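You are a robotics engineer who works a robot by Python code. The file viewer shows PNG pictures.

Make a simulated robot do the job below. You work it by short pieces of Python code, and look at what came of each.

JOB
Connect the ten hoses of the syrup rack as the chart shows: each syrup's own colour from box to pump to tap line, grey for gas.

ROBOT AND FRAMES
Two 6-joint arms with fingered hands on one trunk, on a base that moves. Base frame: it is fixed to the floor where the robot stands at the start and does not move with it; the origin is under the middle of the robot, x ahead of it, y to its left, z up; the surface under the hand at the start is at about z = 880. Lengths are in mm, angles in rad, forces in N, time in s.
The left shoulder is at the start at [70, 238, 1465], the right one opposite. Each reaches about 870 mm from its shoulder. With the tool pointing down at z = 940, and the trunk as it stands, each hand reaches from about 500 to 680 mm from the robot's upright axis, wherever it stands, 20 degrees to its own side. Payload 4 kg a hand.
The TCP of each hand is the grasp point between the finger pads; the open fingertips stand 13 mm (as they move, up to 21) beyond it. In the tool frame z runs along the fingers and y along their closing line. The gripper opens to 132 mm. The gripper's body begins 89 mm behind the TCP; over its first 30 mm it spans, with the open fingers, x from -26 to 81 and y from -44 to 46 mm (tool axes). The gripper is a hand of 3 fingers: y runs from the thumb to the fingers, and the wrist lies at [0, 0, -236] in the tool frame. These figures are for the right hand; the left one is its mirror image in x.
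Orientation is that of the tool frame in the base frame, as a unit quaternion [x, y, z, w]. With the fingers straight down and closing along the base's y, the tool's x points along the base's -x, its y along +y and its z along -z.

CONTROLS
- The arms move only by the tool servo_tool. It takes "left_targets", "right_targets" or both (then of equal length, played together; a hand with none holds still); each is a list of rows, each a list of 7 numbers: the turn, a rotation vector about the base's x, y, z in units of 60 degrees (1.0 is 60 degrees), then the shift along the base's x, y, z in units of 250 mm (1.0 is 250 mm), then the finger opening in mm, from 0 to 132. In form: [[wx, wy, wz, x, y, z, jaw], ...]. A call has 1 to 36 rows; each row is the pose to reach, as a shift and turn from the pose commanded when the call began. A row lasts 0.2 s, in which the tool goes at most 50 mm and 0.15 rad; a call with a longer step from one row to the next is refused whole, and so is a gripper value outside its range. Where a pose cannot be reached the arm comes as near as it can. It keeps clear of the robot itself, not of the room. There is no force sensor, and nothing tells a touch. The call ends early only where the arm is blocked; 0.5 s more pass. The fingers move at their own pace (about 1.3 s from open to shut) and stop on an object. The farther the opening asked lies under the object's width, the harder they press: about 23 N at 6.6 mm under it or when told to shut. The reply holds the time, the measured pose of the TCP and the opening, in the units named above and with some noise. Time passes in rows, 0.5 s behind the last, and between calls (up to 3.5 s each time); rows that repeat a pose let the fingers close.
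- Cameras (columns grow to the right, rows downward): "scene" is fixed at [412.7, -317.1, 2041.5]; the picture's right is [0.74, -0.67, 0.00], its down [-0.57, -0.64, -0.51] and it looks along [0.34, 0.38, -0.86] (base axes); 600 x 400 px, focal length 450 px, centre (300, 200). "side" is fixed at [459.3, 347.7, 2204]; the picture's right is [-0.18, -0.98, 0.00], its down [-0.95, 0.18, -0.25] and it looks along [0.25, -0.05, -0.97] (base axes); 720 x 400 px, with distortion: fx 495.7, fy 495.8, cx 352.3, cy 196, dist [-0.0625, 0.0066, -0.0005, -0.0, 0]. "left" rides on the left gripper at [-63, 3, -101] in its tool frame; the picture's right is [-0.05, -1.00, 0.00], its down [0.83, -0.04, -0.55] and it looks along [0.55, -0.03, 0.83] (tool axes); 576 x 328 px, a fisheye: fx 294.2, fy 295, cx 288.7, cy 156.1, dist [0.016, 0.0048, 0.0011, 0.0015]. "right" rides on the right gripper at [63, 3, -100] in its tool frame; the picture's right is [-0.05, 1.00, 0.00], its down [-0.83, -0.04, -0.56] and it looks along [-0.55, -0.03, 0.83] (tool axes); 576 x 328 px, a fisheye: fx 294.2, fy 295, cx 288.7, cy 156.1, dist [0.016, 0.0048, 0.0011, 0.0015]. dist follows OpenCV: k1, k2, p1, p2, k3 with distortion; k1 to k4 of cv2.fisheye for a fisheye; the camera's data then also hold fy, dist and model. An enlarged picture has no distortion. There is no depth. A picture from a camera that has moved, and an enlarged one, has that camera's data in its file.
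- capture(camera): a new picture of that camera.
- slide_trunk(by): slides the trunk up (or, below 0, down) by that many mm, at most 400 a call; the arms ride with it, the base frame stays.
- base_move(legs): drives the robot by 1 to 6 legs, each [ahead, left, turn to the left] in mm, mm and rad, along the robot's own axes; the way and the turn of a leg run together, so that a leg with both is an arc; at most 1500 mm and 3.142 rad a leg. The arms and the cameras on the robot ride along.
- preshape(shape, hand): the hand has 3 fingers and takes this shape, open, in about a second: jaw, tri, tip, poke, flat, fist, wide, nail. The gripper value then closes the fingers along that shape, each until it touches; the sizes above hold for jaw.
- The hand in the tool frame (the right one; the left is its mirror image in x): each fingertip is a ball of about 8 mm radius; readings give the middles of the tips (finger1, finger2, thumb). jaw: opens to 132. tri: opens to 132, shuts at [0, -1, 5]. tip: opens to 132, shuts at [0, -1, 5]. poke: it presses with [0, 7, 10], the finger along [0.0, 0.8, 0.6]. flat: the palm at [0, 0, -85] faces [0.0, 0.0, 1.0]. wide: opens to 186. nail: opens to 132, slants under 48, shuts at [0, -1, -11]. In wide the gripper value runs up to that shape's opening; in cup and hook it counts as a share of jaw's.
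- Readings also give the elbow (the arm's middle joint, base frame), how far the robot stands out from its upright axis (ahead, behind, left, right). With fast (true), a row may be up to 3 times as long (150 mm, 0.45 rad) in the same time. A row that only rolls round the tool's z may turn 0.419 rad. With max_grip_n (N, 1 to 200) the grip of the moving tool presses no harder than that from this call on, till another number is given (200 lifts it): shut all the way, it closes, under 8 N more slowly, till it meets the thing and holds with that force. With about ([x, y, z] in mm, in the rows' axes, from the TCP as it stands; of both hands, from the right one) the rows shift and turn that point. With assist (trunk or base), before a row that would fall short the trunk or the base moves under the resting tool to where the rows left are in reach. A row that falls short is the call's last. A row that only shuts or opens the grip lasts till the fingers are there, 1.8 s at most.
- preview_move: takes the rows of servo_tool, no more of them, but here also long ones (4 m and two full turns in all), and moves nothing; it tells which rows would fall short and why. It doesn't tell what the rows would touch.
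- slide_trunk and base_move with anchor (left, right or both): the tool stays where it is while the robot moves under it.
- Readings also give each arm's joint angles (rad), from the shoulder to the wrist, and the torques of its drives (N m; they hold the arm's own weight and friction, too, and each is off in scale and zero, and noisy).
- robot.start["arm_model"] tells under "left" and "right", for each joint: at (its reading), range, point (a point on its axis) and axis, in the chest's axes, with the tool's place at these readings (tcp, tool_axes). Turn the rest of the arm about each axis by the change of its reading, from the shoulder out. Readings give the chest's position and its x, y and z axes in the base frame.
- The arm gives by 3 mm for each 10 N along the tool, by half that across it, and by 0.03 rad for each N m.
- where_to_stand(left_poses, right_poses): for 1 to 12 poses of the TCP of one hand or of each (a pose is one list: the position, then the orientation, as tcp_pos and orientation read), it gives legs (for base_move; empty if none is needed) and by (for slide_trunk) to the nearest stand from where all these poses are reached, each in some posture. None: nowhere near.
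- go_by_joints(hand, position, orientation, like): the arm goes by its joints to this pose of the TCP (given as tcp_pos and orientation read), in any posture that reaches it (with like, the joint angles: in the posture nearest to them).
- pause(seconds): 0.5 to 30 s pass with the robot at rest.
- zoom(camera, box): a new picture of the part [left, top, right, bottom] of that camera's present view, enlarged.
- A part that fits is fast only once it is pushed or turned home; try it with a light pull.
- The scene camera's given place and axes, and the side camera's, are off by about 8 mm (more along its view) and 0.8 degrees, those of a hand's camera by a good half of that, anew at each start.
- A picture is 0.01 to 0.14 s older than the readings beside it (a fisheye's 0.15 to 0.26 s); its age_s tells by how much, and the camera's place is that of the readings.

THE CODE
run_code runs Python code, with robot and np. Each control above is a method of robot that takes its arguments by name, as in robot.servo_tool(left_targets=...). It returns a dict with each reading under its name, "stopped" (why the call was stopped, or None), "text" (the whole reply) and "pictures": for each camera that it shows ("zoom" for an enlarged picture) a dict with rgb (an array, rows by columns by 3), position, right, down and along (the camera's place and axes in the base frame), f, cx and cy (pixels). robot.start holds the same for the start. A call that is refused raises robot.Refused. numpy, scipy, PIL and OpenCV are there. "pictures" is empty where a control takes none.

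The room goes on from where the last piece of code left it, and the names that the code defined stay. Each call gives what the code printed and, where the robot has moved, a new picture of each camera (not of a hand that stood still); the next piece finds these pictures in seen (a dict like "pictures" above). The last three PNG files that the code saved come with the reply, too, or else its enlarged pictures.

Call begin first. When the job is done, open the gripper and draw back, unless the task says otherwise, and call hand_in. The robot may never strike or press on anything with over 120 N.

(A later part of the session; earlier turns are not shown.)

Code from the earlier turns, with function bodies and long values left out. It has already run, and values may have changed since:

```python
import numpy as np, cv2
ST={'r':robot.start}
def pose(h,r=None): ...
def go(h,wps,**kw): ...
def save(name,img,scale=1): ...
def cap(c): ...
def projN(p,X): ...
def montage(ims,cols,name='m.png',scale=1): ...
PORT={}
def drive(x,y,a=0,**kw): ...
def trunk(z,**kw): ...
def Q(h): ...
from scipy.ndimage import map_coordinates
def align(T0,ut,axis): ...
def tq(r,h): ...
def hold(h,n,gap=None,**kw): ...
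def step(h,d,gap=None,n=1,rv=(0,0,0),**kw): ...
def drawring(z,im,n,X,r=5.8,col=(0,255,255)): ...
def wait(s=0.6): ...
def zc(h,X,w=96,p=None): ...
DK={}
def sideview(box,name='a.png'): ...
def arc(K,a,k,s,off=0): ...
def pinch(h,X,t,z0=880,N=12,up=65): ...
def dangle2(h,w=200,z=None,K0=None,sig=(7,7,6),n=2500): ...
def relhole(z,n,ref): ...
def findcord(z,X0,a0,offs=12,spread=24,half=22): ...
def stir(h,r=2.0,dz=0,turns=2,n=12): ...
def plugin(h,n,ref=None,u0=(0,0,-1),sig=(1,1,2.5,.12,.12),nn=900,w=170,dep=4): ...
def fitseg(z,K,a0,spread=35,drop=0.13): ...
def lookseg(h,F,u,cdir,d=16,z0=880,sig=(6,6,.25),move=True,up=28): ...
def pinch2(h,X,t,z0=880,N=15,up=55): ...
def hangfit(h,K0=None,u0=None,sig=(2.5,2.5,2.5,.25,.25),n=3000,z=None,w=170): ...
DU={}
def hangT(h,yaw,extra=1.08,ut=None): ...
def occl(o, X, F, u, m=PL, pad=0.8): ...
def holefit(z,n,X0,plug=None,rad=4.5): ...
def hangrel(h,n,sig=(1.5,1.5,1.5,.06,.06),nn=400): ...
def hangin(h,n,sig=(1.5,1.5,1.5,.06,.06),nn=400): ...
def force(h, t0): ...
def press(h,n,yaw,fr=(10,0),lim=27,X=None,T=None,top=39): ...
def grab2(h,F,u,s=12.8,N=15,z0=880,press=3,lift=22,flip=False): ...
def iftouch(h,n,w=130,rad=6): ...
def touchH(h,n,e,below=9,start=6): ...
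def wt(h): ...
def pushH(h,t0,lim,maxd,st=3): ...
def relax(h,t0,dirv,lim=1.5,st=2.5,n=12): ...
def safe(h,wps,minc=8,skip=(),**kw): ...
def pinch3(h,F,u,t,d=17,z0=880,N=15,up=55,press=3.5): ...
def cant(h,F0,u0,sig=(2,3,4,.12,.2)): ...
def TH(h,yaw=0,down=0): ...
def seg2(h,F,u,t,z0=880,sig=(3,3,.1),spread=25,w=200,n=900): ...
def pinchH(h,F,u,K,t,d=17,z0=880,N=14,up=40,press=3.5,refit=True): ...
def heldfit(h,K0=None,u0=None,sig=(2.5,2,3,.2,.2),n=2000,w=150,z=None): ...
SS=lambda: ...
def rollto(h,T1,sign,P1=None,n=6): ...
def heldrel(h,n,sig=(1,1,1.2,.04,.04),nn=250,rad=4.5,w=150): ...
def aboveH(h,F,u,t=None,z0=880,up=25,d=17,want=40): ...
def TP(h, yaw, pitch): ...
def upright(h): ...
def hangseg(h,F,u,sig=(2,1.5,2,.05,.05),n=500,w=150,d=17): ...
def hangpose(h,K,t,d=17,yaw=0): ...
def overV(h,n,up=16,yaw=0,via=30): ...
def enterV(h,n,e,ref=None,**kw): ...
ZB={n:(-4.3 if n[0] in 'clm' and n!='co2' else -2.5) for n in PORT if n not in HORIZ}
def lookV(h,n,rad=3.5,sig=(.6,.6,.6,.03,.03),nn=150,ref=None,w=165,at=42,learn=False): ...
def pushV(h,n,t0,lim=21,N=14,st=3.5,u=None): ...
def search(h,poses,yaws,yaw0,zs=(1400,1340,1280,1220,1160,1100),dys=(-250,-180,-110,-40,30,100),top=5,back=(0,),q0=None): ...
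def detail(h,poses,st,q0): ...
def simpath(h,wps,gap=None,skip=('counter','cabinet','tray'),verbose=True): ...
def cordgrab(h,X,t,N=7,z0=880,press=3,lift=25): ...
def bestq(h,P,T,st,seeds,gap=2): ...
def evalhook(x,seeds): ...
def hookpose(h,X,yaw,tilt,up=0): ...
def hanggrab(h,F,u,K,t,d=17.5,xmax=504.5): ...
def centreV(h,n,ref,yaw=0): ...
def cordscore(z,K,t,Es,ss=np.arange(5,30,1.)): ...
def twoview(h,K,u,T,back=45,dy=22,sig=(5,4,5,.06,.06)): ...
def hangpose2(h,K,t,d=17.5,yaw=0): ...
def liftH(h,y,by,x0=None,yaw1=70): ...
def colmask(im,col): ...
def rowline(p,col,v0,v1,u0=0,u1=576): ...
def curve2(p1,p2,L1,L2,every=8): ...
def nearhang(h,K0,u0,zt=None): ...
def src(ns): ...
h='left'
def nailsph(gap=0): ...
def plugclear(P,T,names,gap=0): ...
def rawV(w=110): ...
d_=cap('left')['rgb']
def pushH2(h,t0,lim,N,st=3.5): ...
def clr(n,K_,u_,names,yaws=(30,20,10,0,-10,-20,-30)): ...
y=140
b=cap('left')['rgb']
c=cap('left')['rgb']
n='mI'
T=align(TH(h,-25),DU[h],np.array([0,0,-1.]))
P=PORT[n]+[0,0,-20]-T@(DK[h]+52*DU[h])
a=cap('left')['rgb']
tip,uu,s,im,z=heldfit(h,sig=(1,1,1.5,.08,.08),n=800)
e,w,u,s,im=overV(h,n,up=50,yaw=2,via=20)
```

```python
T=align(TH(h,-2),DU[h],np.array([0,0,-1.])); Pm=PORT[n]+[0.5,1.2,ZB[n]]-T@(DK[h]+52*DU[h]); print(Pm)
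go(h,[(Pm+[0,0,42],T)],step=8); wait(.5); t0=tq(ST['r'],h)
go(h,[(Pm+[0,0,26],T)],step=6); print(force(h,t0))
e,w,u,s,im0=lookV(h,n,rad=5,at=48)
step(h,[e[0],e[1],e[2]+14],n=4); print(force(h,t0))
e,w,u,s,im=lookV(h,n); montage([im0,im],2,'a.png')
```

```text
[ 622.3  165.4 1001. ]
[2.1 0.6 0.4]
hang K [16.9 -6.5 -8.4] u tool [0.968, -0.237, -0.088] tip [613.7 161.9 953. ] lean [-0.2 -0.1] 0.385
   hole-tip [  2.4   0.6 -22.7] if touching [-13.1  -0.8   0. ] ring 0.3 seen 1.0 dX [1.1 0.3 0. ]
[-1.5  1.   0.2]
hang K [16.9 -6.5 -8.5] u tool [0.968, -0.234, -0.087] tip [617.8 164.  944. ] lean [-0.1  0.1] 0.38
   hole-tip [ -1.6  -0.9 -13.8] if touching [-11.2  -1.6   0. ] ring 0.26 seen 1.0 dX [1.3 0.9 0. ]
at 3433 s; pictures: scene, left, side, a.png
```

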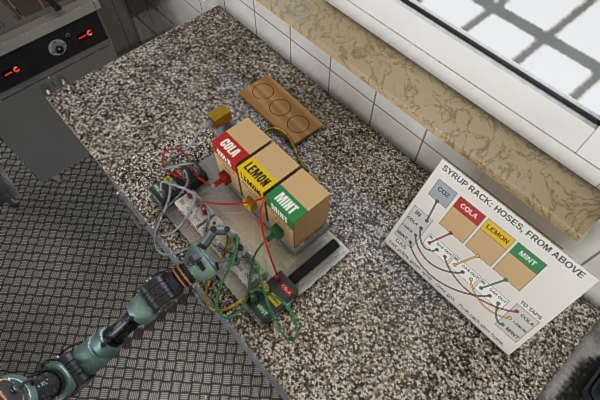

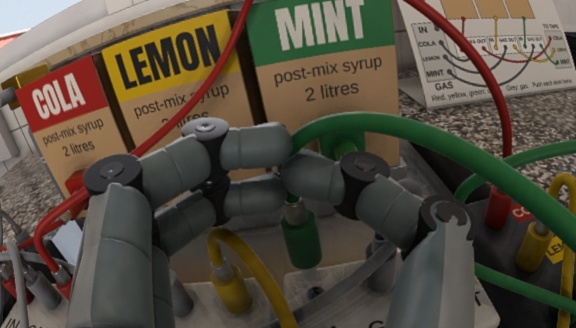

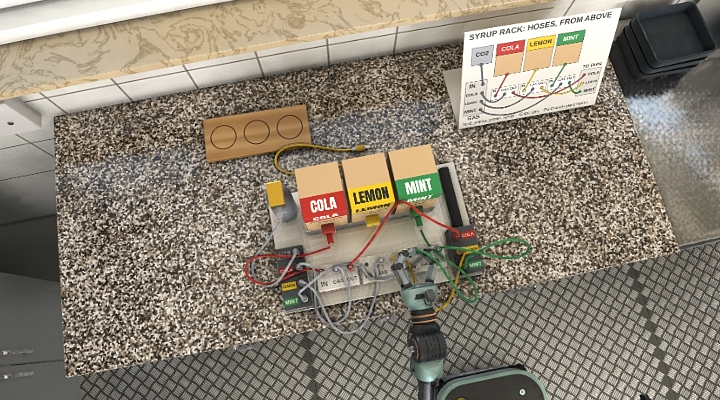

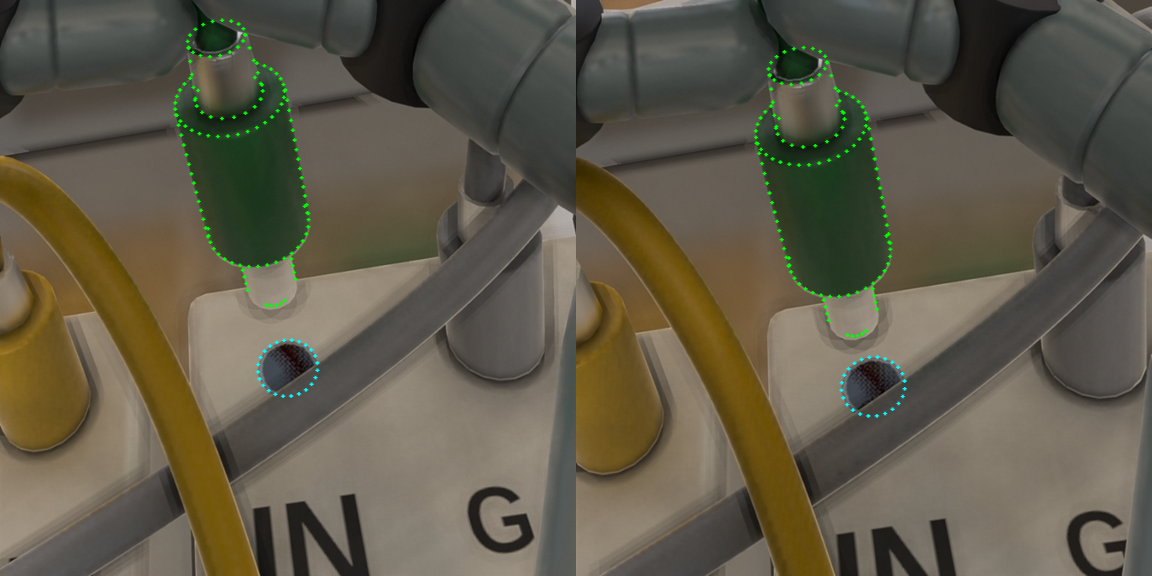

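```python
def ortho(z,C,hx,hy,res=.2):
    gx,gy=np.meshgrid(np.arange(hx,-hx-1e-6,-res),np.arange(hy,-hy-1e-6,-res),indexing='ij')
    X=np.c_[C[0]+gx.ravel(),C[1]+gy.ravel(),np.full(gx.size,C[2])]; p=projN(z,X)
    g=z['rgb'].astype(np.float32).mean(2)
    return map_coordinates(g,[p[:,1]-.5,p[:,0]-.5],order=1,cval=np.nan).reshape(gx.shape).astype(np.float32)
def zV(n,w=200,at=52):
    P,T=pose(h); return zc(h,P+T@(DK[h]+at*DU[h])+[-6,0,0],w)
def learnref(n,d,hx,hy,rad=3.5):
    z=zV(n); tip,u,s,im,z=heldfit(h,sig=(.6,.6,.6,.03,.03),n=150,z=z); X0=PORT[n]+[0,0,ZB[n]]
    X,sf,vis=holefit(z,n,X0,(tip-16*u,u),rad); drawring(z,im,n,X,r=5.3)
    REF[n]=(np.array(d,float),hx,hy,ortho(z,X+d,hx,hy)); print('hole-tip',X-tip,sf,X-X0); return im,ortho(z,X,35,35),X-tip
def lookR(n,m=6):
    wait(.5); z=zV(n); tip,u,s,im,z=heldfit(h,sig=(.8,.6,.6,.03,.03),n=200,z=z); d,hx,hy,tm=REF[n]; X0=PORT[n]+[0,0,ZB[n]]
    o=ortho(z,X0+d,hx+m,hy+m); R=cv2.matchTemplate(np.nan_to_num(o,nan=np.nanmean(o)),np.nan_to_num(tm,nan=np.nanmean(tm)),cv2.TM_CCOEFF_NORMED)
    i,j=np.unravel_index(R.argmax(),R.shape); X=X0+[m-i*.2,m-j*.2,0]; drawring(z,im,n,X,r=5.3)
    o=z['position']; v=tip-o; on=o+v*(X[2]-o[2])/v[2]; w=(X-on)*np.linalg.norm(v)/np.linalg.norm(on-o)
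    print('   hole-tip',X-tip,'if touching',w,'match',round(R.max(),2),'dX',X-X0); return X-tip,w,u,im
REF={}
im,o,e=learnref(n,[-19,0,0],8,10)
g=lambda o:np.dstack([np.nan_to_num(o).clip(0,255).astype(np.uint8)]*3)
save('a.png',im); save('b.png',g(o),2); save('c.png',g(REF[n][3]),3)
```

```text
hang K [17.  -6.5 -8.4] u tool [0.968, -0.235, -0.088] tip [617.9 163.9 943.9] lean [-0.2 -0. ] 0.395
hole-tip [ -1.5  -0.8 -13.7] 0.29906357595134625 [1.5 0.9 0. ]
at 3433 s; pictures: a.png, b.png, c.png
```

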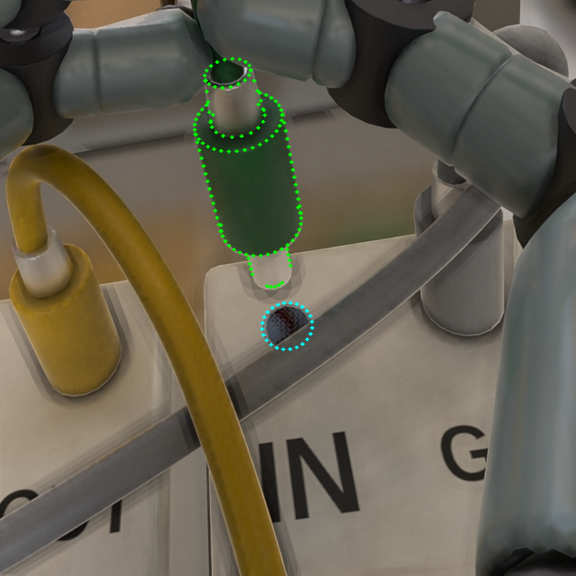

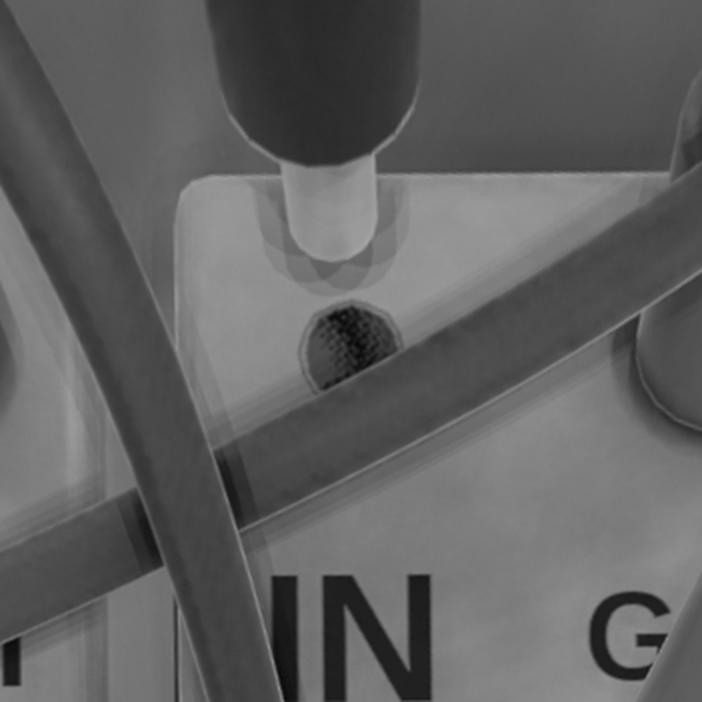

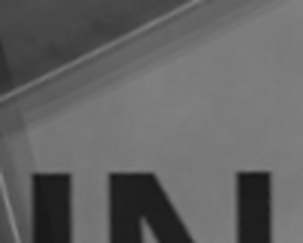

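```python
im,o,e=learnref(n,[-27,-3.5,0],8,7)
step(h,[e[0]+.3,e[1]+.2,e[2]+6.5],n=4); print(force(h,t0),pose(h)[0])
e,w,u,im0=lookR(n)
step(h,[e[0]*.7,e[1],-3.5],n=3); print(force(h,t0),pose(h)[0])
e,w,u,im=lookR(n); montage([im0,im],2,'a.png')
```

```text
hang K [17.1 -6.6 -8.3] u tool [0.968, -0.235, -0.087] tip [618.  163.9 943.8] lean [-0.1  0. ] 0.385
hole-tip [ -1.6  -0.8 -13.5] 0.2950454754220296 [1.4 0.9 0. ]
[1.9 0.4 0.3] [ 623.3  165.1 1011.8]
hang K [17.2 -6.6 -8.2] u tool [0.969, -0.233, -0.087] tip [615.7 162.6 940.4] lean [-0.2  0.2] 0.397
   hole-tip [  0.6  -0.  -10.1] if touching [-6.8 -0.7  0. ] match 0.99 dX [1.4 0.4 0. ]
[ 5.  -0.5  2.7] [ 624.3  163.5 1008.6]
hang K [17.2 -6.6 -8.2] u tool [0.968, -0.235, -0.092] tip [616.9 161.7 937.1] lean [-0.4  0.1] 0.408
   hole-tip [ 0.2  1.5 -6.8] if touching [-4.9  1.   0. ] match 0.99 dX [2.2 1.  0. ]
at 3437 s; pictures: scene, left, side, a.png
```

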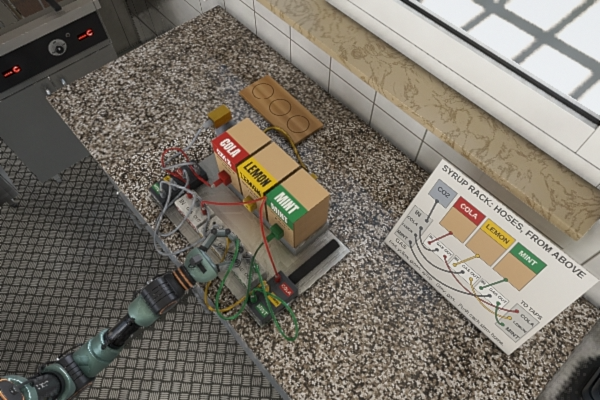

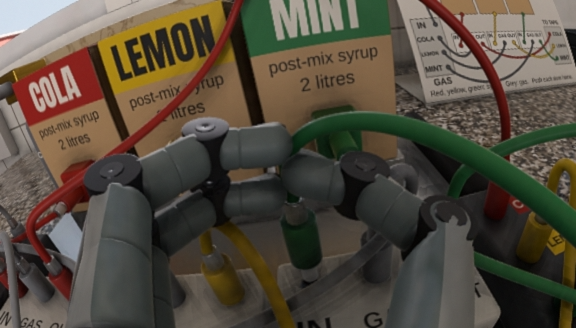

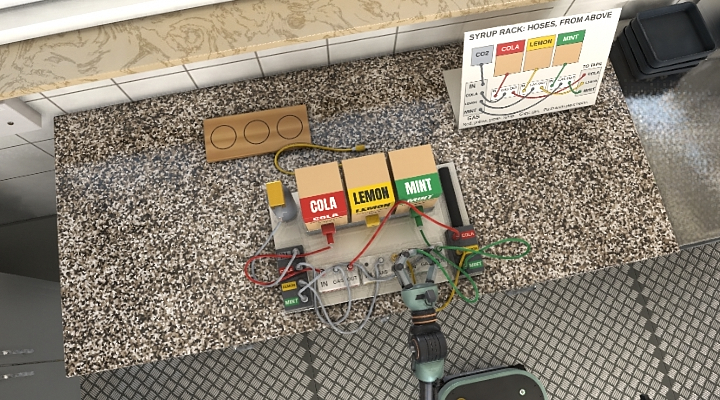

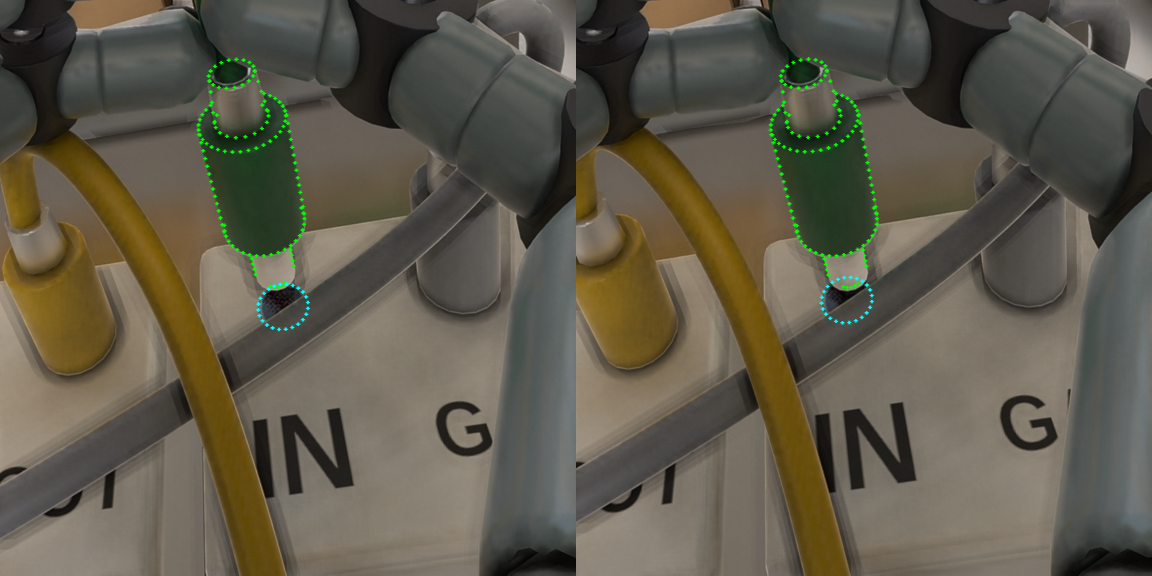

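```python
step(h,[0,1.3,-4],n=3); print(force(h,t0),pose(h)[0])
e,w,u,im0=lookR(n)
step(h,[np.clip(e[0]*.6,-1,1),e[1]*.9,-3],n=3); print(force(h,t0),pose(h)[0])
e,w,u,im=lookR(n); montage([im0,im],2,'a.png')
```

```text
[ 5.7 -2.8  4.5] [ 622.5  164.2 1006.4]
hang K [17.2 -6.7 -8.4] u tool [0.965, -0.243, -0.094] tip [615.6 162.8 933.5] lean [-0.4 -0.3] 0.409
   hole-tip [ 1.1  0.4 -3.2] if touching [-1.4  0.2  0. ] match 0.99 dX [1.8 1.  0. ]
[ 3.4 -3.1  6.4] [ 623.9  164.4 1003.9]
hang K [17.2 -6.9 -8.4] u tool [0.962, -0.253, -0.102] tip [614.5 161.9 931.3] lean [-0.8 -0.7] 0.422
   hole-tip [ 1.4  1.3 -1. ] if touching [0.6 1.2 0. ] match 0.99 dX [1. 1. 0.]
at 3440 s; pictures: scene, left, side, a.png
```

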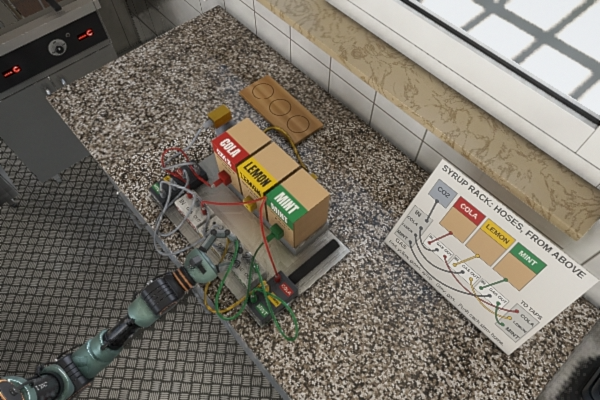

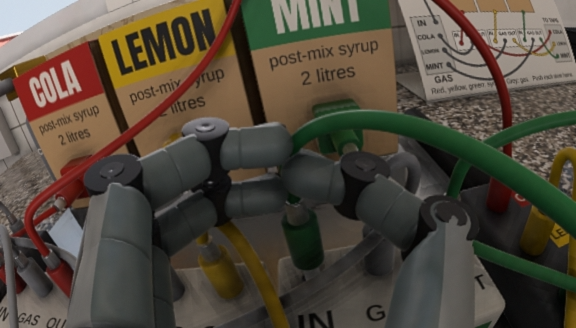

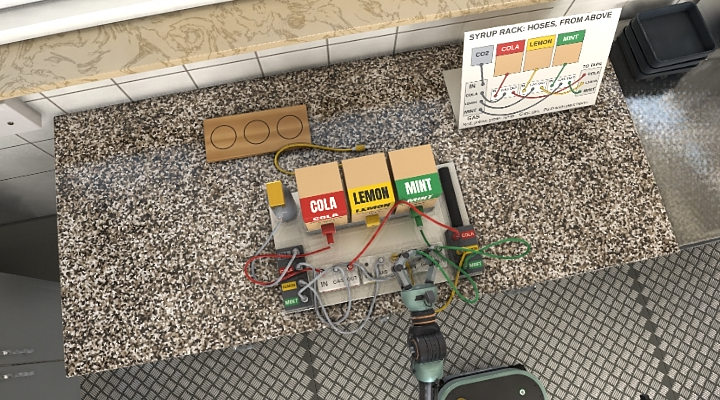

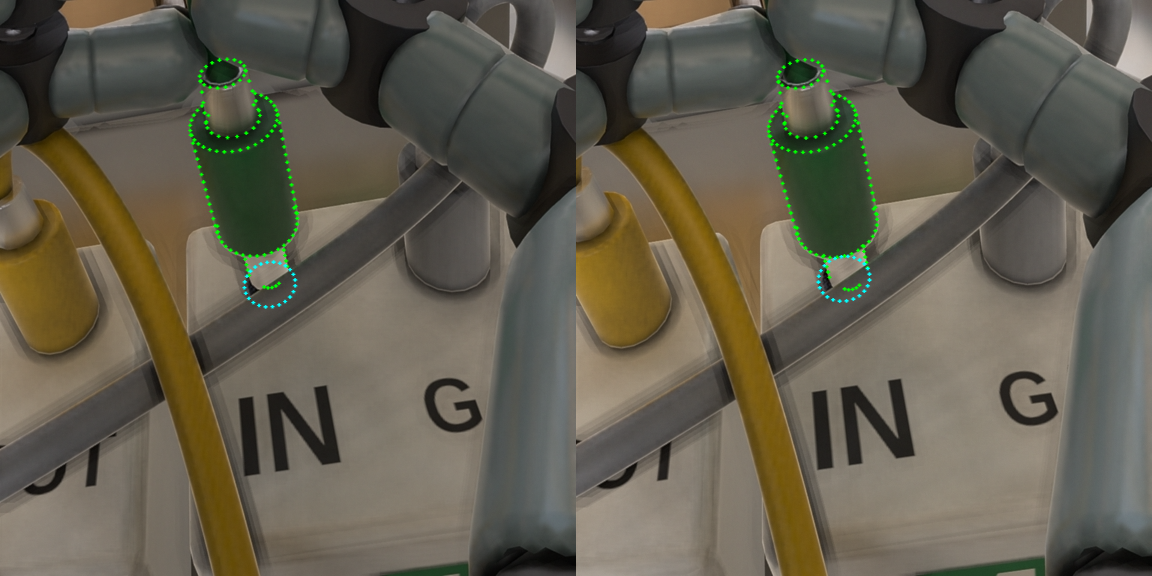

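```python
step(h,[0.7,1.9,-2],n=3); print(force(h,t0),pose(h)[0])
e,w,u,im0=lookR(n)
step(h,[0,np.clip(e[1],-1,1),-3],n=3); print(force(h,t0),pose(h)[0])
e,w,u,im=lookR(n); montage([im0,im],2,'a.png')
```

```text
[ 1.5 -3.2  7.3] [ 622.3  165.6 1003.1]
hang K [17.2 -7.1 -8.4] u tool [0.961, -0.257, -0.106] tip [612.1 162.8 930.1] lean [-1.1 -1. ] 0.416
   hole-tip [2.3 0.4 0.2] if touching [2.4 0.5 0. ] match 0.99 dX [-0.6  1.   0. ]
[ 1.4 -4.3  8.1] [ 622.1  164.5 1001.2]
hang K [17.3 -7.4 -8.3] u tool [0.967, -0.238, -0.087] tip [614.7 162.4 928.5] lean [0.1 0.1] 0.417
   hole-tip [1.2 0.2 1.8] if touching [2.7 0.3 0. ] match 0.99 dX [1.  0.4 0. ]
at 3443 s; pictures: scene, side, a.png
```

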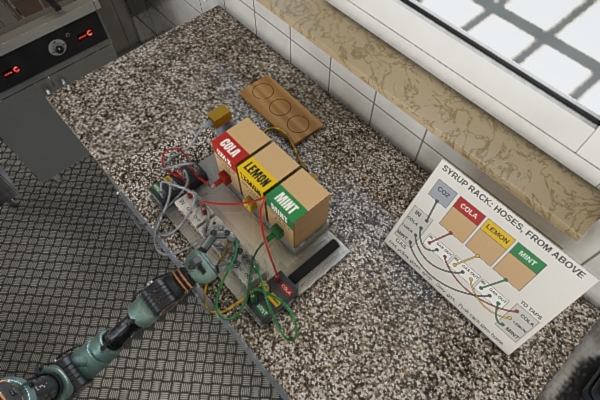

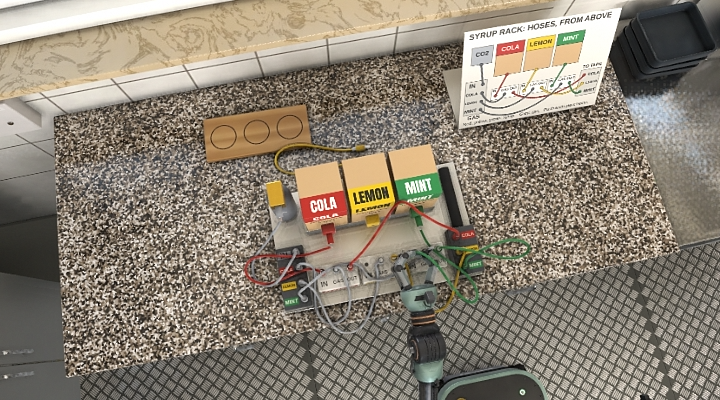

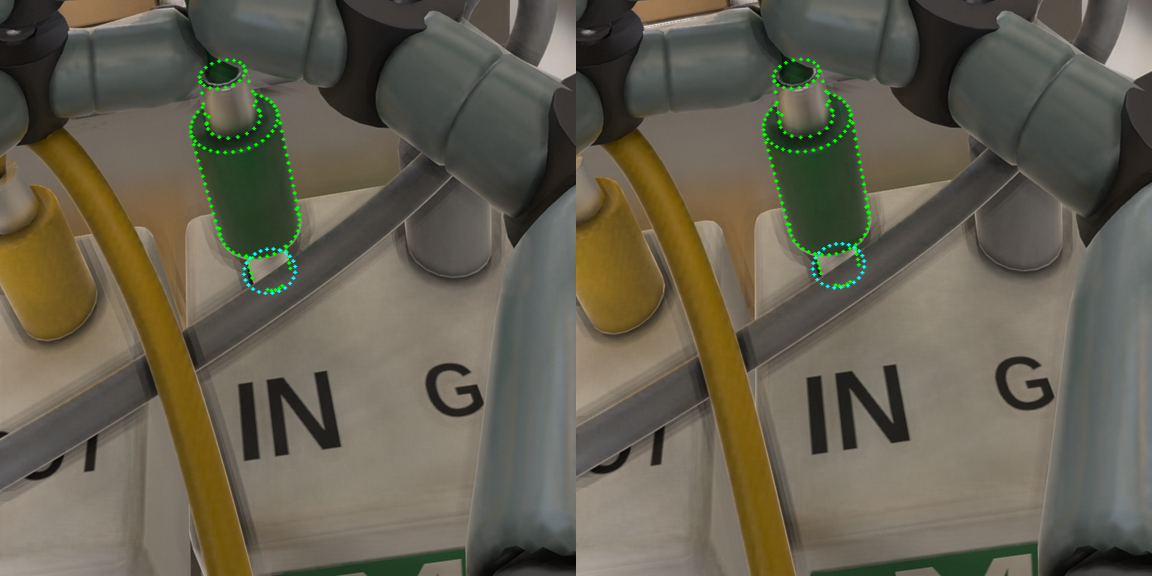

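```python
import io,contextlib
def pushR(n,t0,u,lim,N,st=3.5):
    ims=[]
    for i in range(N):
        step(h,[u[0]*20,u[1]*20,-st],n=3)
        with contextlib.redirect_stdout(io.StringIO()): e,w,u,im=lookR(n)
        f=force(h,t0); dl=w[0]/0.8
        print('   depth %.1f by sight %.1f'%(e[2],dl),'side %.1f'%w[1],'force',f,'lean',np.degrees(u[:2]),'K',DK[h]); ims.append(im[:400,60:500])
        if np.linalg.norm(u[:2])>.08 or np.linalg.norm(f)>lim: break
    return ims,u
ims,u=pushR(n,t0,u,20,4); montage(ims,2,'a.png')
```

```text
depth 4.0 by sight 4.6 side 0.4 force [ 0.1 -6.   9.7] lean [0.6 0.8] K [17.1 -7.6 -8.2]
   depth 5.1 by sight 6.1 side 0.4 force [-1.1 -4.8 11.9] lean [1.4 1. ] K [16.7 -7.8 -7.5]
   depth 6.9 by sight 9.1 side 0.6 force [-1.  -8.4 12.5] lean [1.2 2.4] K [16.5 -8.1 -7.5]
   depth 9.7 by sight 9.2 side 0.5 force [-3.  -6.8 13.9] lean [1.9 2.5] K [16.3 -8.1 -7.1]
at 3449 s; pictures: scene, left, side, a.png
```

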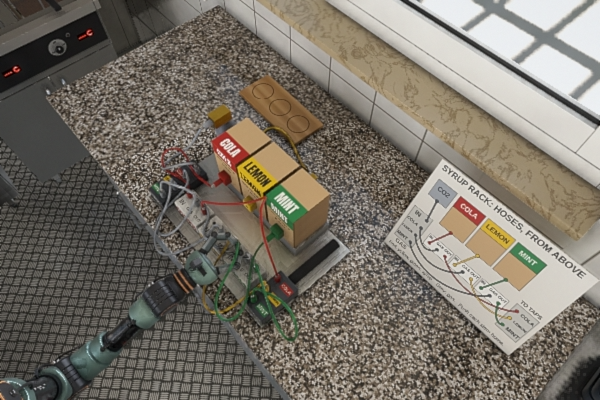

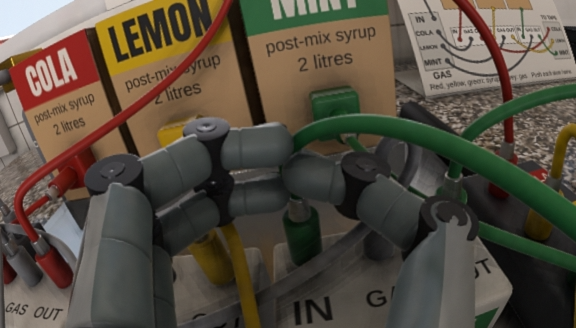

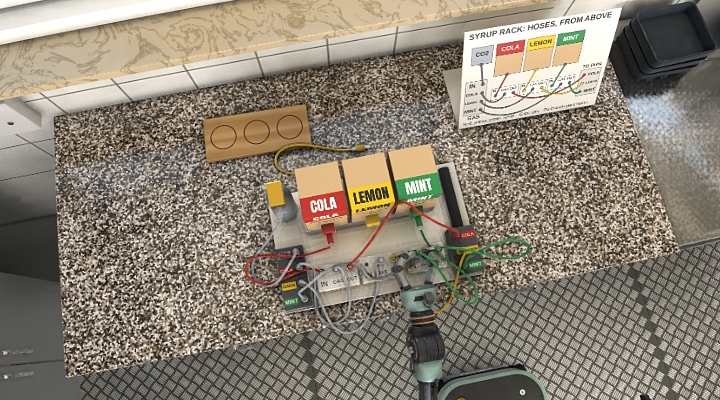

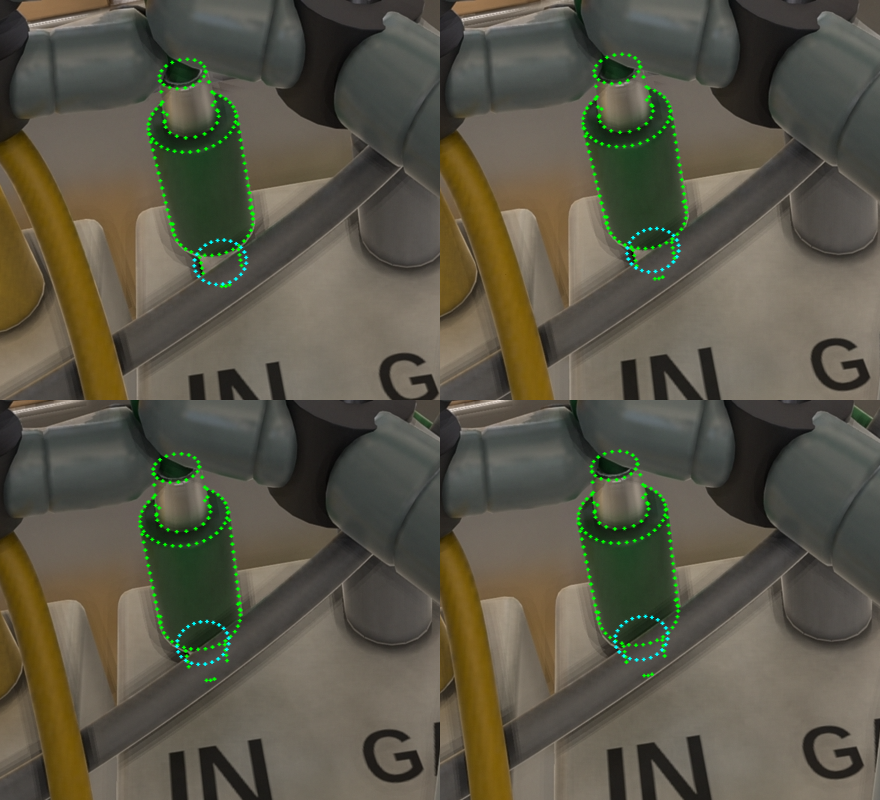

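```python
step(h,[1.2,1.8,0],n=2)
ims,u=pushR(n,t0,u,29,6); montage(ims,3,'a.png')
```

```text
depth 10.5 by sight 8.9 side 0.4 force [ -2.7 -11.   16.9] lean [1.3 0.7] K [16.1 -8.6 -6.9]
   depth 11.3 by sight 8.5 side 0.2 force [ -2.2 -12.6  19.3] lean [1.4 1.2] K [15.8 -8.7 -7. ]
   depth 12.8 by sight 8.9 side 0.4 force [  1.4 -13.9  22.8] lean [1.7 1.1] K [15.1 -8.9 -6.7]
   depth 16.6 by sight 13.2 side -0.0 force [-2.2 -6.3 22.6] lean [ 2.1 -1. ] K [ 14.5 -10.3  -6.4]
   depth 16.6 by sight 14.1 side 0.2 force [ 0.1 -4.2 24.8] lean [ 2.1 -0.7] K [14.1 -9.7 -6.6]
   depth 17.9 by sight 15.0 side 0.5 force [-4.7 -3.  30. ] lean [ 2.3 -0.5] K [13.7 -9.3 -6.8]
at 3458 s; pictures: scene, left, side, a.png
```

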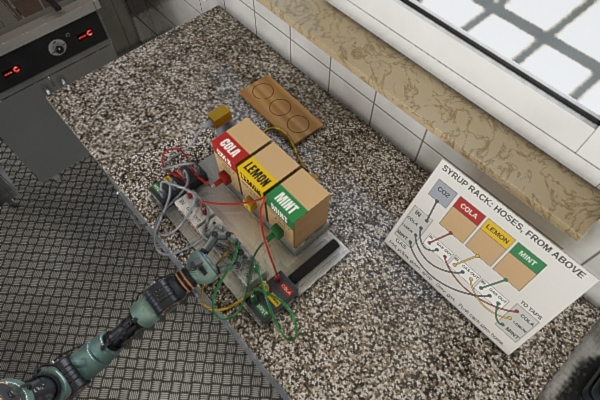

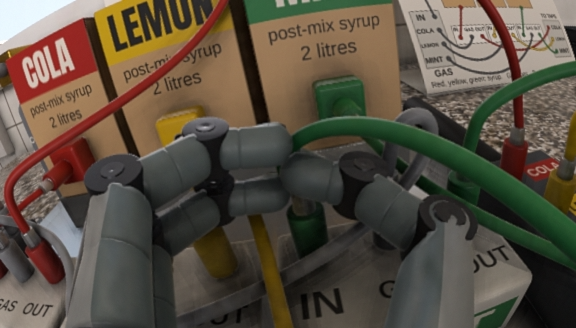

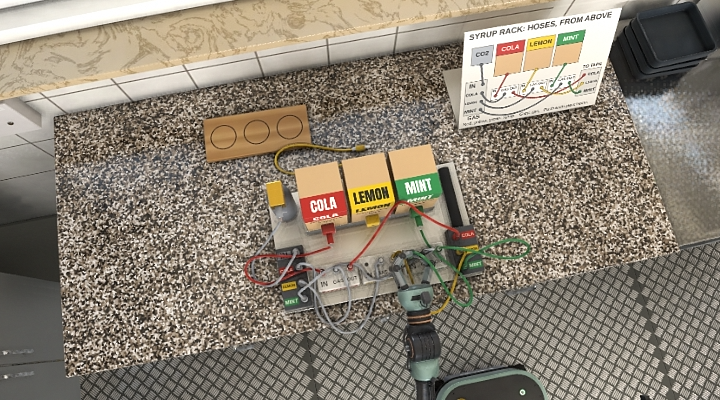

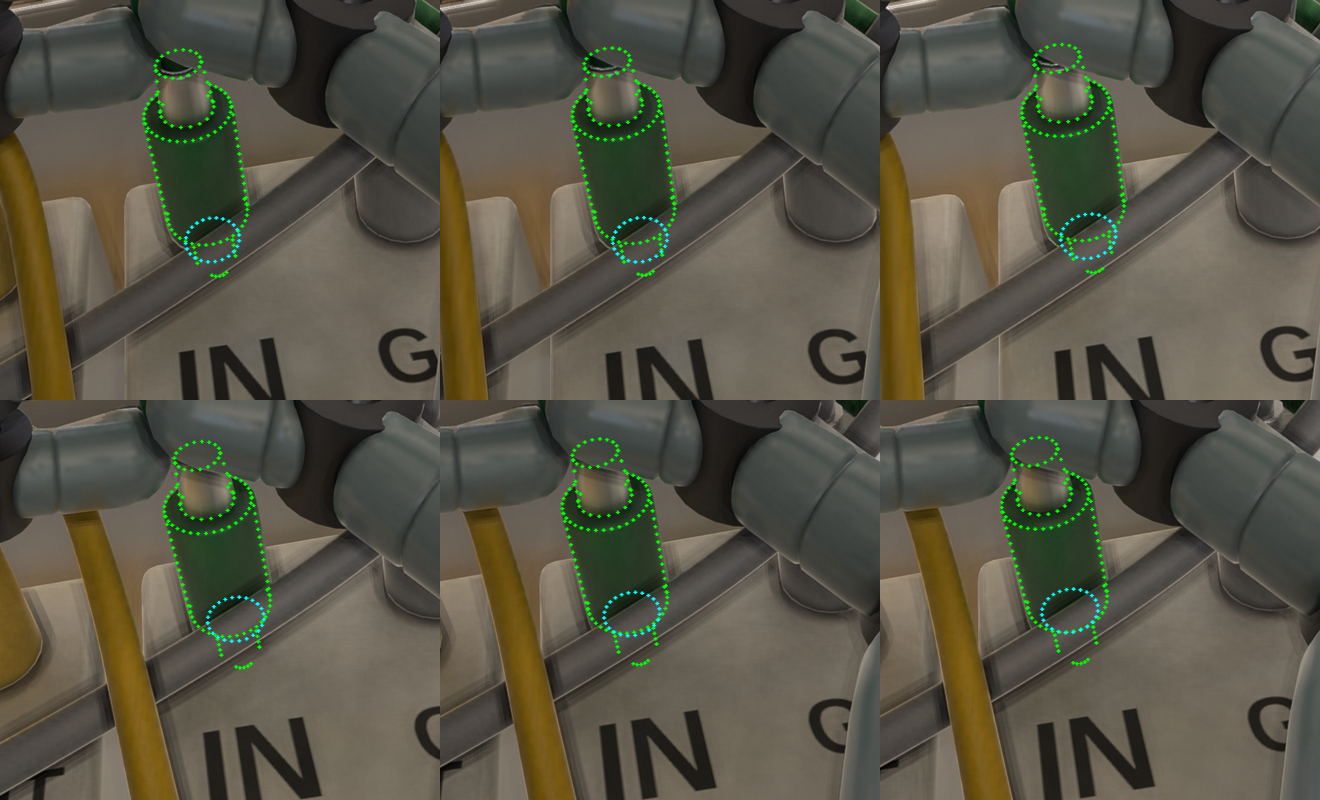

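```python
relax(h,t0,[0,0,1],lim=11); hold(h,4,gap=15); wait(.5); a=cap('left')['rgb']
P,T=pose(h); step(h,-T[:,2]*10+[0,0,10],n=4); b=cap('left')['rgb']; step(h,-T[:,2]*22+[0,0,25],n=5); c=cap('left')['rgb']
go(h,[(pose(h)[0]+[-20,0,25],TH(h))],step=10); d_=cap('left')['rgb']
montage([a,b,c,d_],2,'a.png'); print(pose(h)[0]); z=zc(h,PORT[n]+[0,0,5],150); save('b.png',z['rgb']); z1=sideview([330,170,550,360],'c.png')
```

```text
relaxed [-2.2 -4.8  8.5]
!! left stopped None err [-10.   -2.   12.7] 0.018
["left joints allow a turn about the tool's z of: [4.887, -1.047]"]
Traceback (most recent call last):
  File "code428", line 3, in <module>
    go(h,[(pose(h)[0]+[-20,0,25],TH(h))],step=10); d_=cap('left')['rgb']
    ~~^^^^^^^^^^^^^^^^^^^^^^^^^^^^^^^^^^^^^^^^^^^
RuntimeError: move fell short
at 3468 s; pictures: scene, left, side
```

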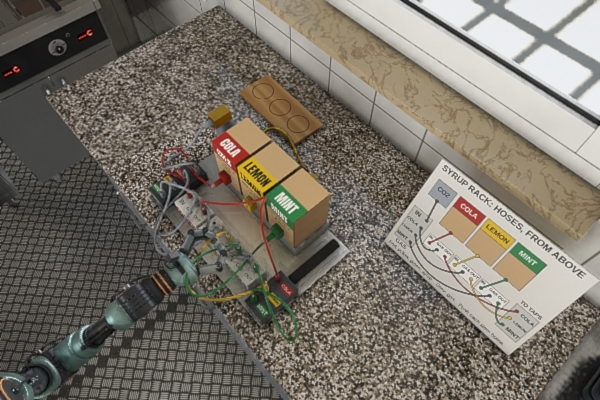

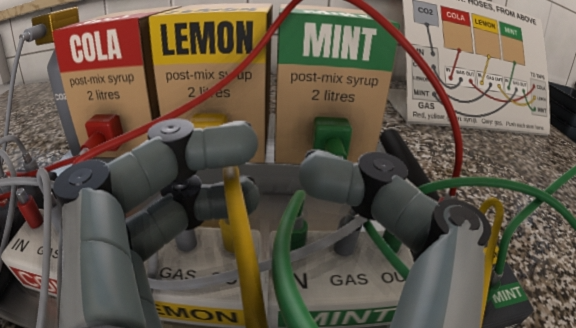

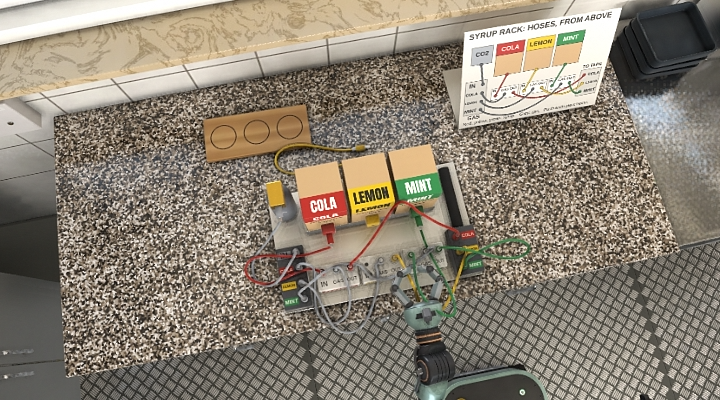

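```python
print(force(h,t0),pose(h)[0],ST['r'][h+'_fingertips'],ST['r']['text'][:300])
montage([a,b,c],2,'a.png')
P,T=pose(h); z=zc(h,P+T@np.array([20,15,-10.]),230); save('b.png',z['rgb']); z1=sideview([370,235,470,325],'c.png')
```

```text
[ 7.7 -2.3 -2.3] [ 574.9  174.5 1037.7] [[-12.1, 16.0, -10.8], [12.2, 16.4, -12.2], [0.7, -15.5, -11.7]] clock: 3467.6
left_tcp_pos: [574.9, 174.5, 1037.7]
left_orientation: [0.003, 0.701, 0.001, 0.713]
left_finger_gap: 16.8
left_shape: nail
left_fingertips: [[-12.1, 16.0, -10.8], [12.2, 16.4, -12.2], [0.7, -15.5, -11.7]]
left_joint angles: [0.033, 0.424, 0.0, 2.232, 0.005, -0.681, 1.984]
left_joint to
at 3468 s; pictures: a.png, b.png, c.png
```

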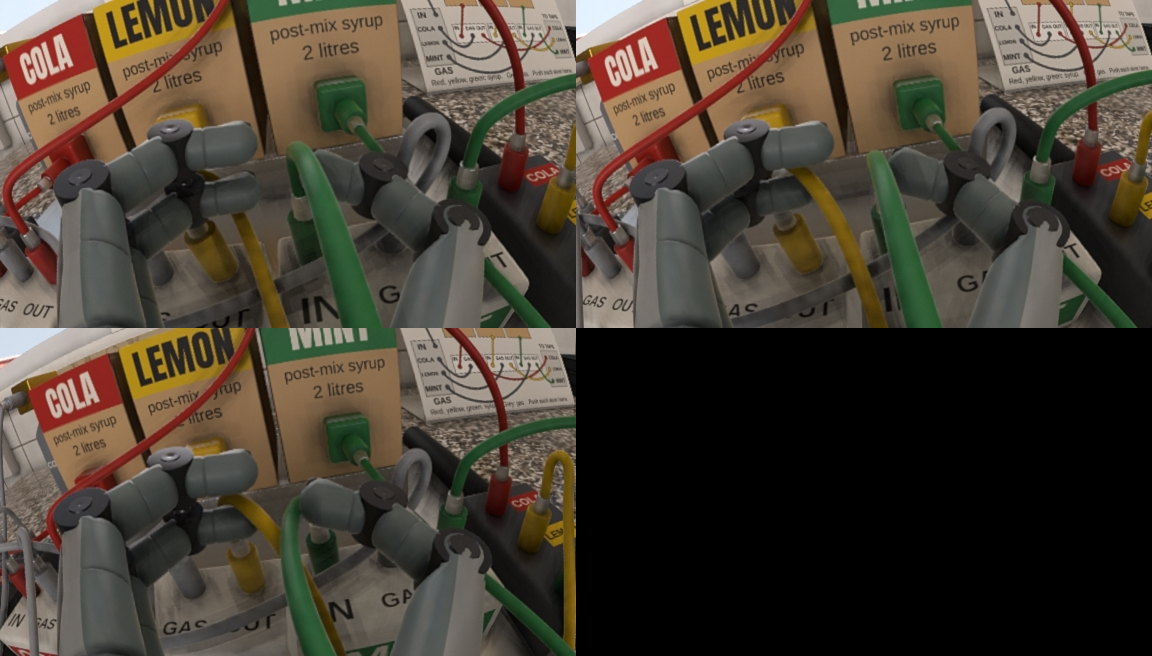

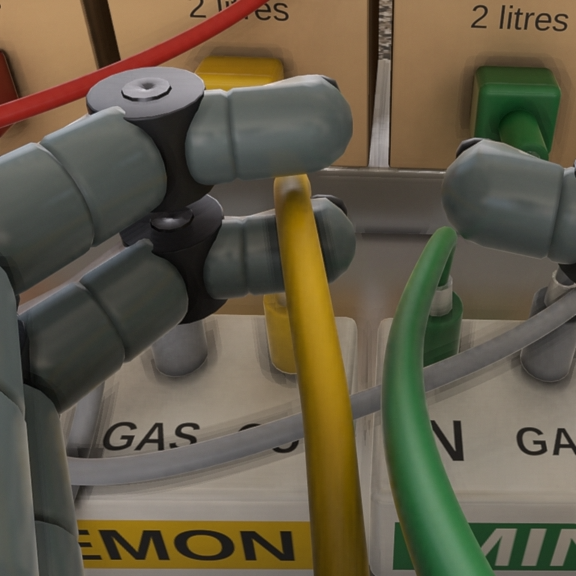

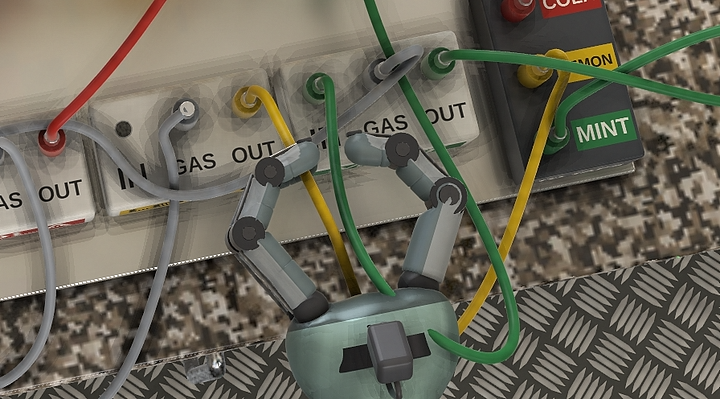

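```python
hold(h,5,gap=62); wait(.5); a=cap('left')['rgb']; print(force(h,t0),pose(h)[0])
drive(-70,-125,0); b=cap('left')['rgb']; print(force(h,t0),pose(h)[0]); montage([a,b],2,'a.png'); z1=sideview([340,215,500,355],'c.png')
```

```text
[ 4.4 -1.2  0.6] [ 579.   174.6 1036.3]
base [-71.1, -122.5, -0.004] None
[12.2 -1.1 -1.1] [ 543.6  177.  1033.8]
at 3472 s; pictures: scene, right, left, side, a.png, c.png
```

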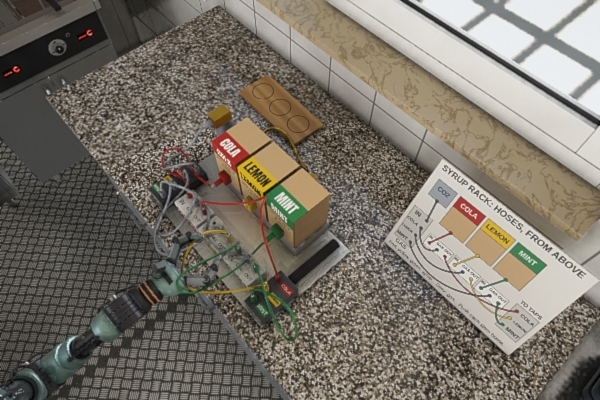

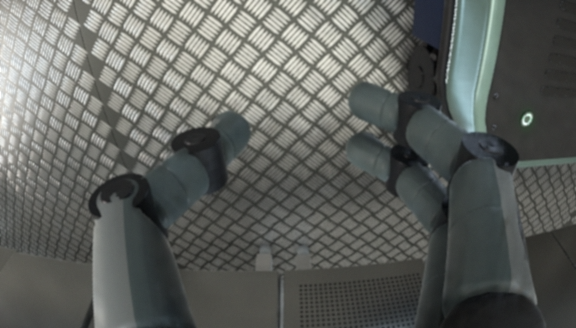

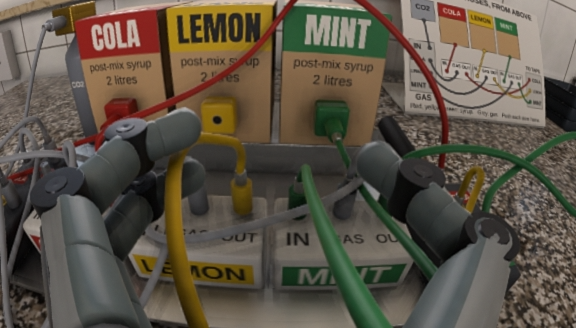

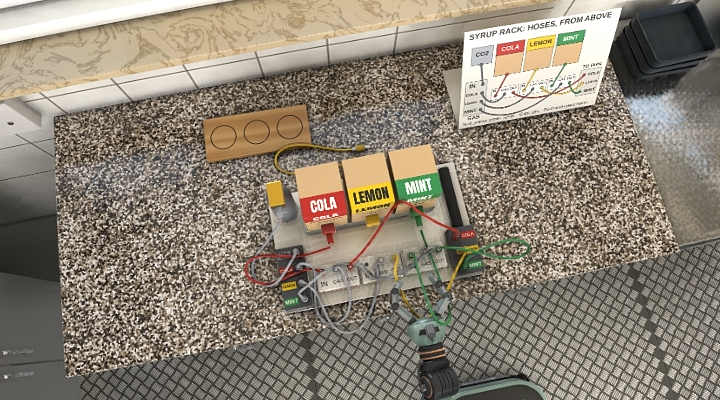

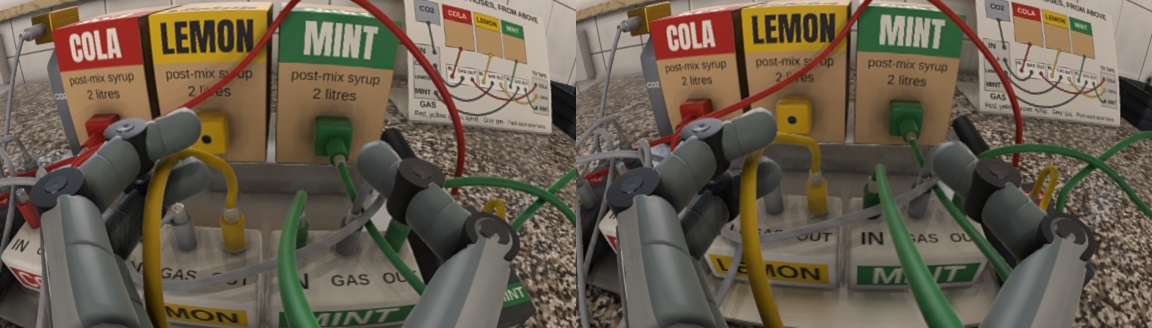

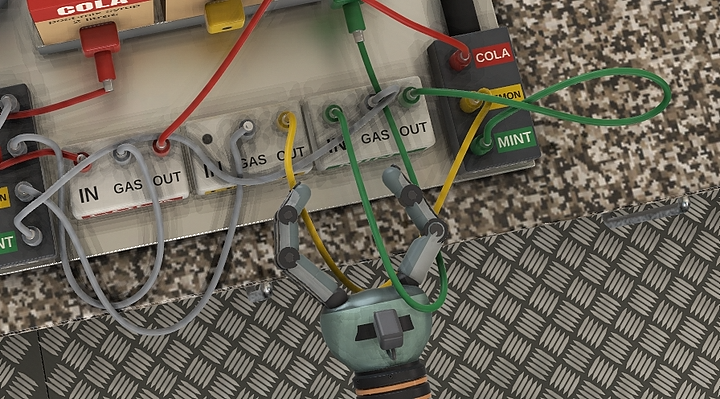

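```python
hold(h,6,gap=120); wait(.5); a=cap('left')['rgb']; print(force(h,t0),pose(h)[0])
drive(-105,-125,0); b=cap('left')['rgb']; print(force(h,t0),pose(h)[0]); montage([a,b],2,'a.png'); z1=sideview([340,215,500,355],'c.png')
```

```text
[10.8 -0.5 -0.2] [ 544.8  177.1 1033.5]
base [-103.3, -122.8, -0.006] None
[ 4.2 -1.3  1. ] [ 507.5  173.6 1036.2]
at 3476 s; pictures: scene, right, left, side, a.png, c.png
```

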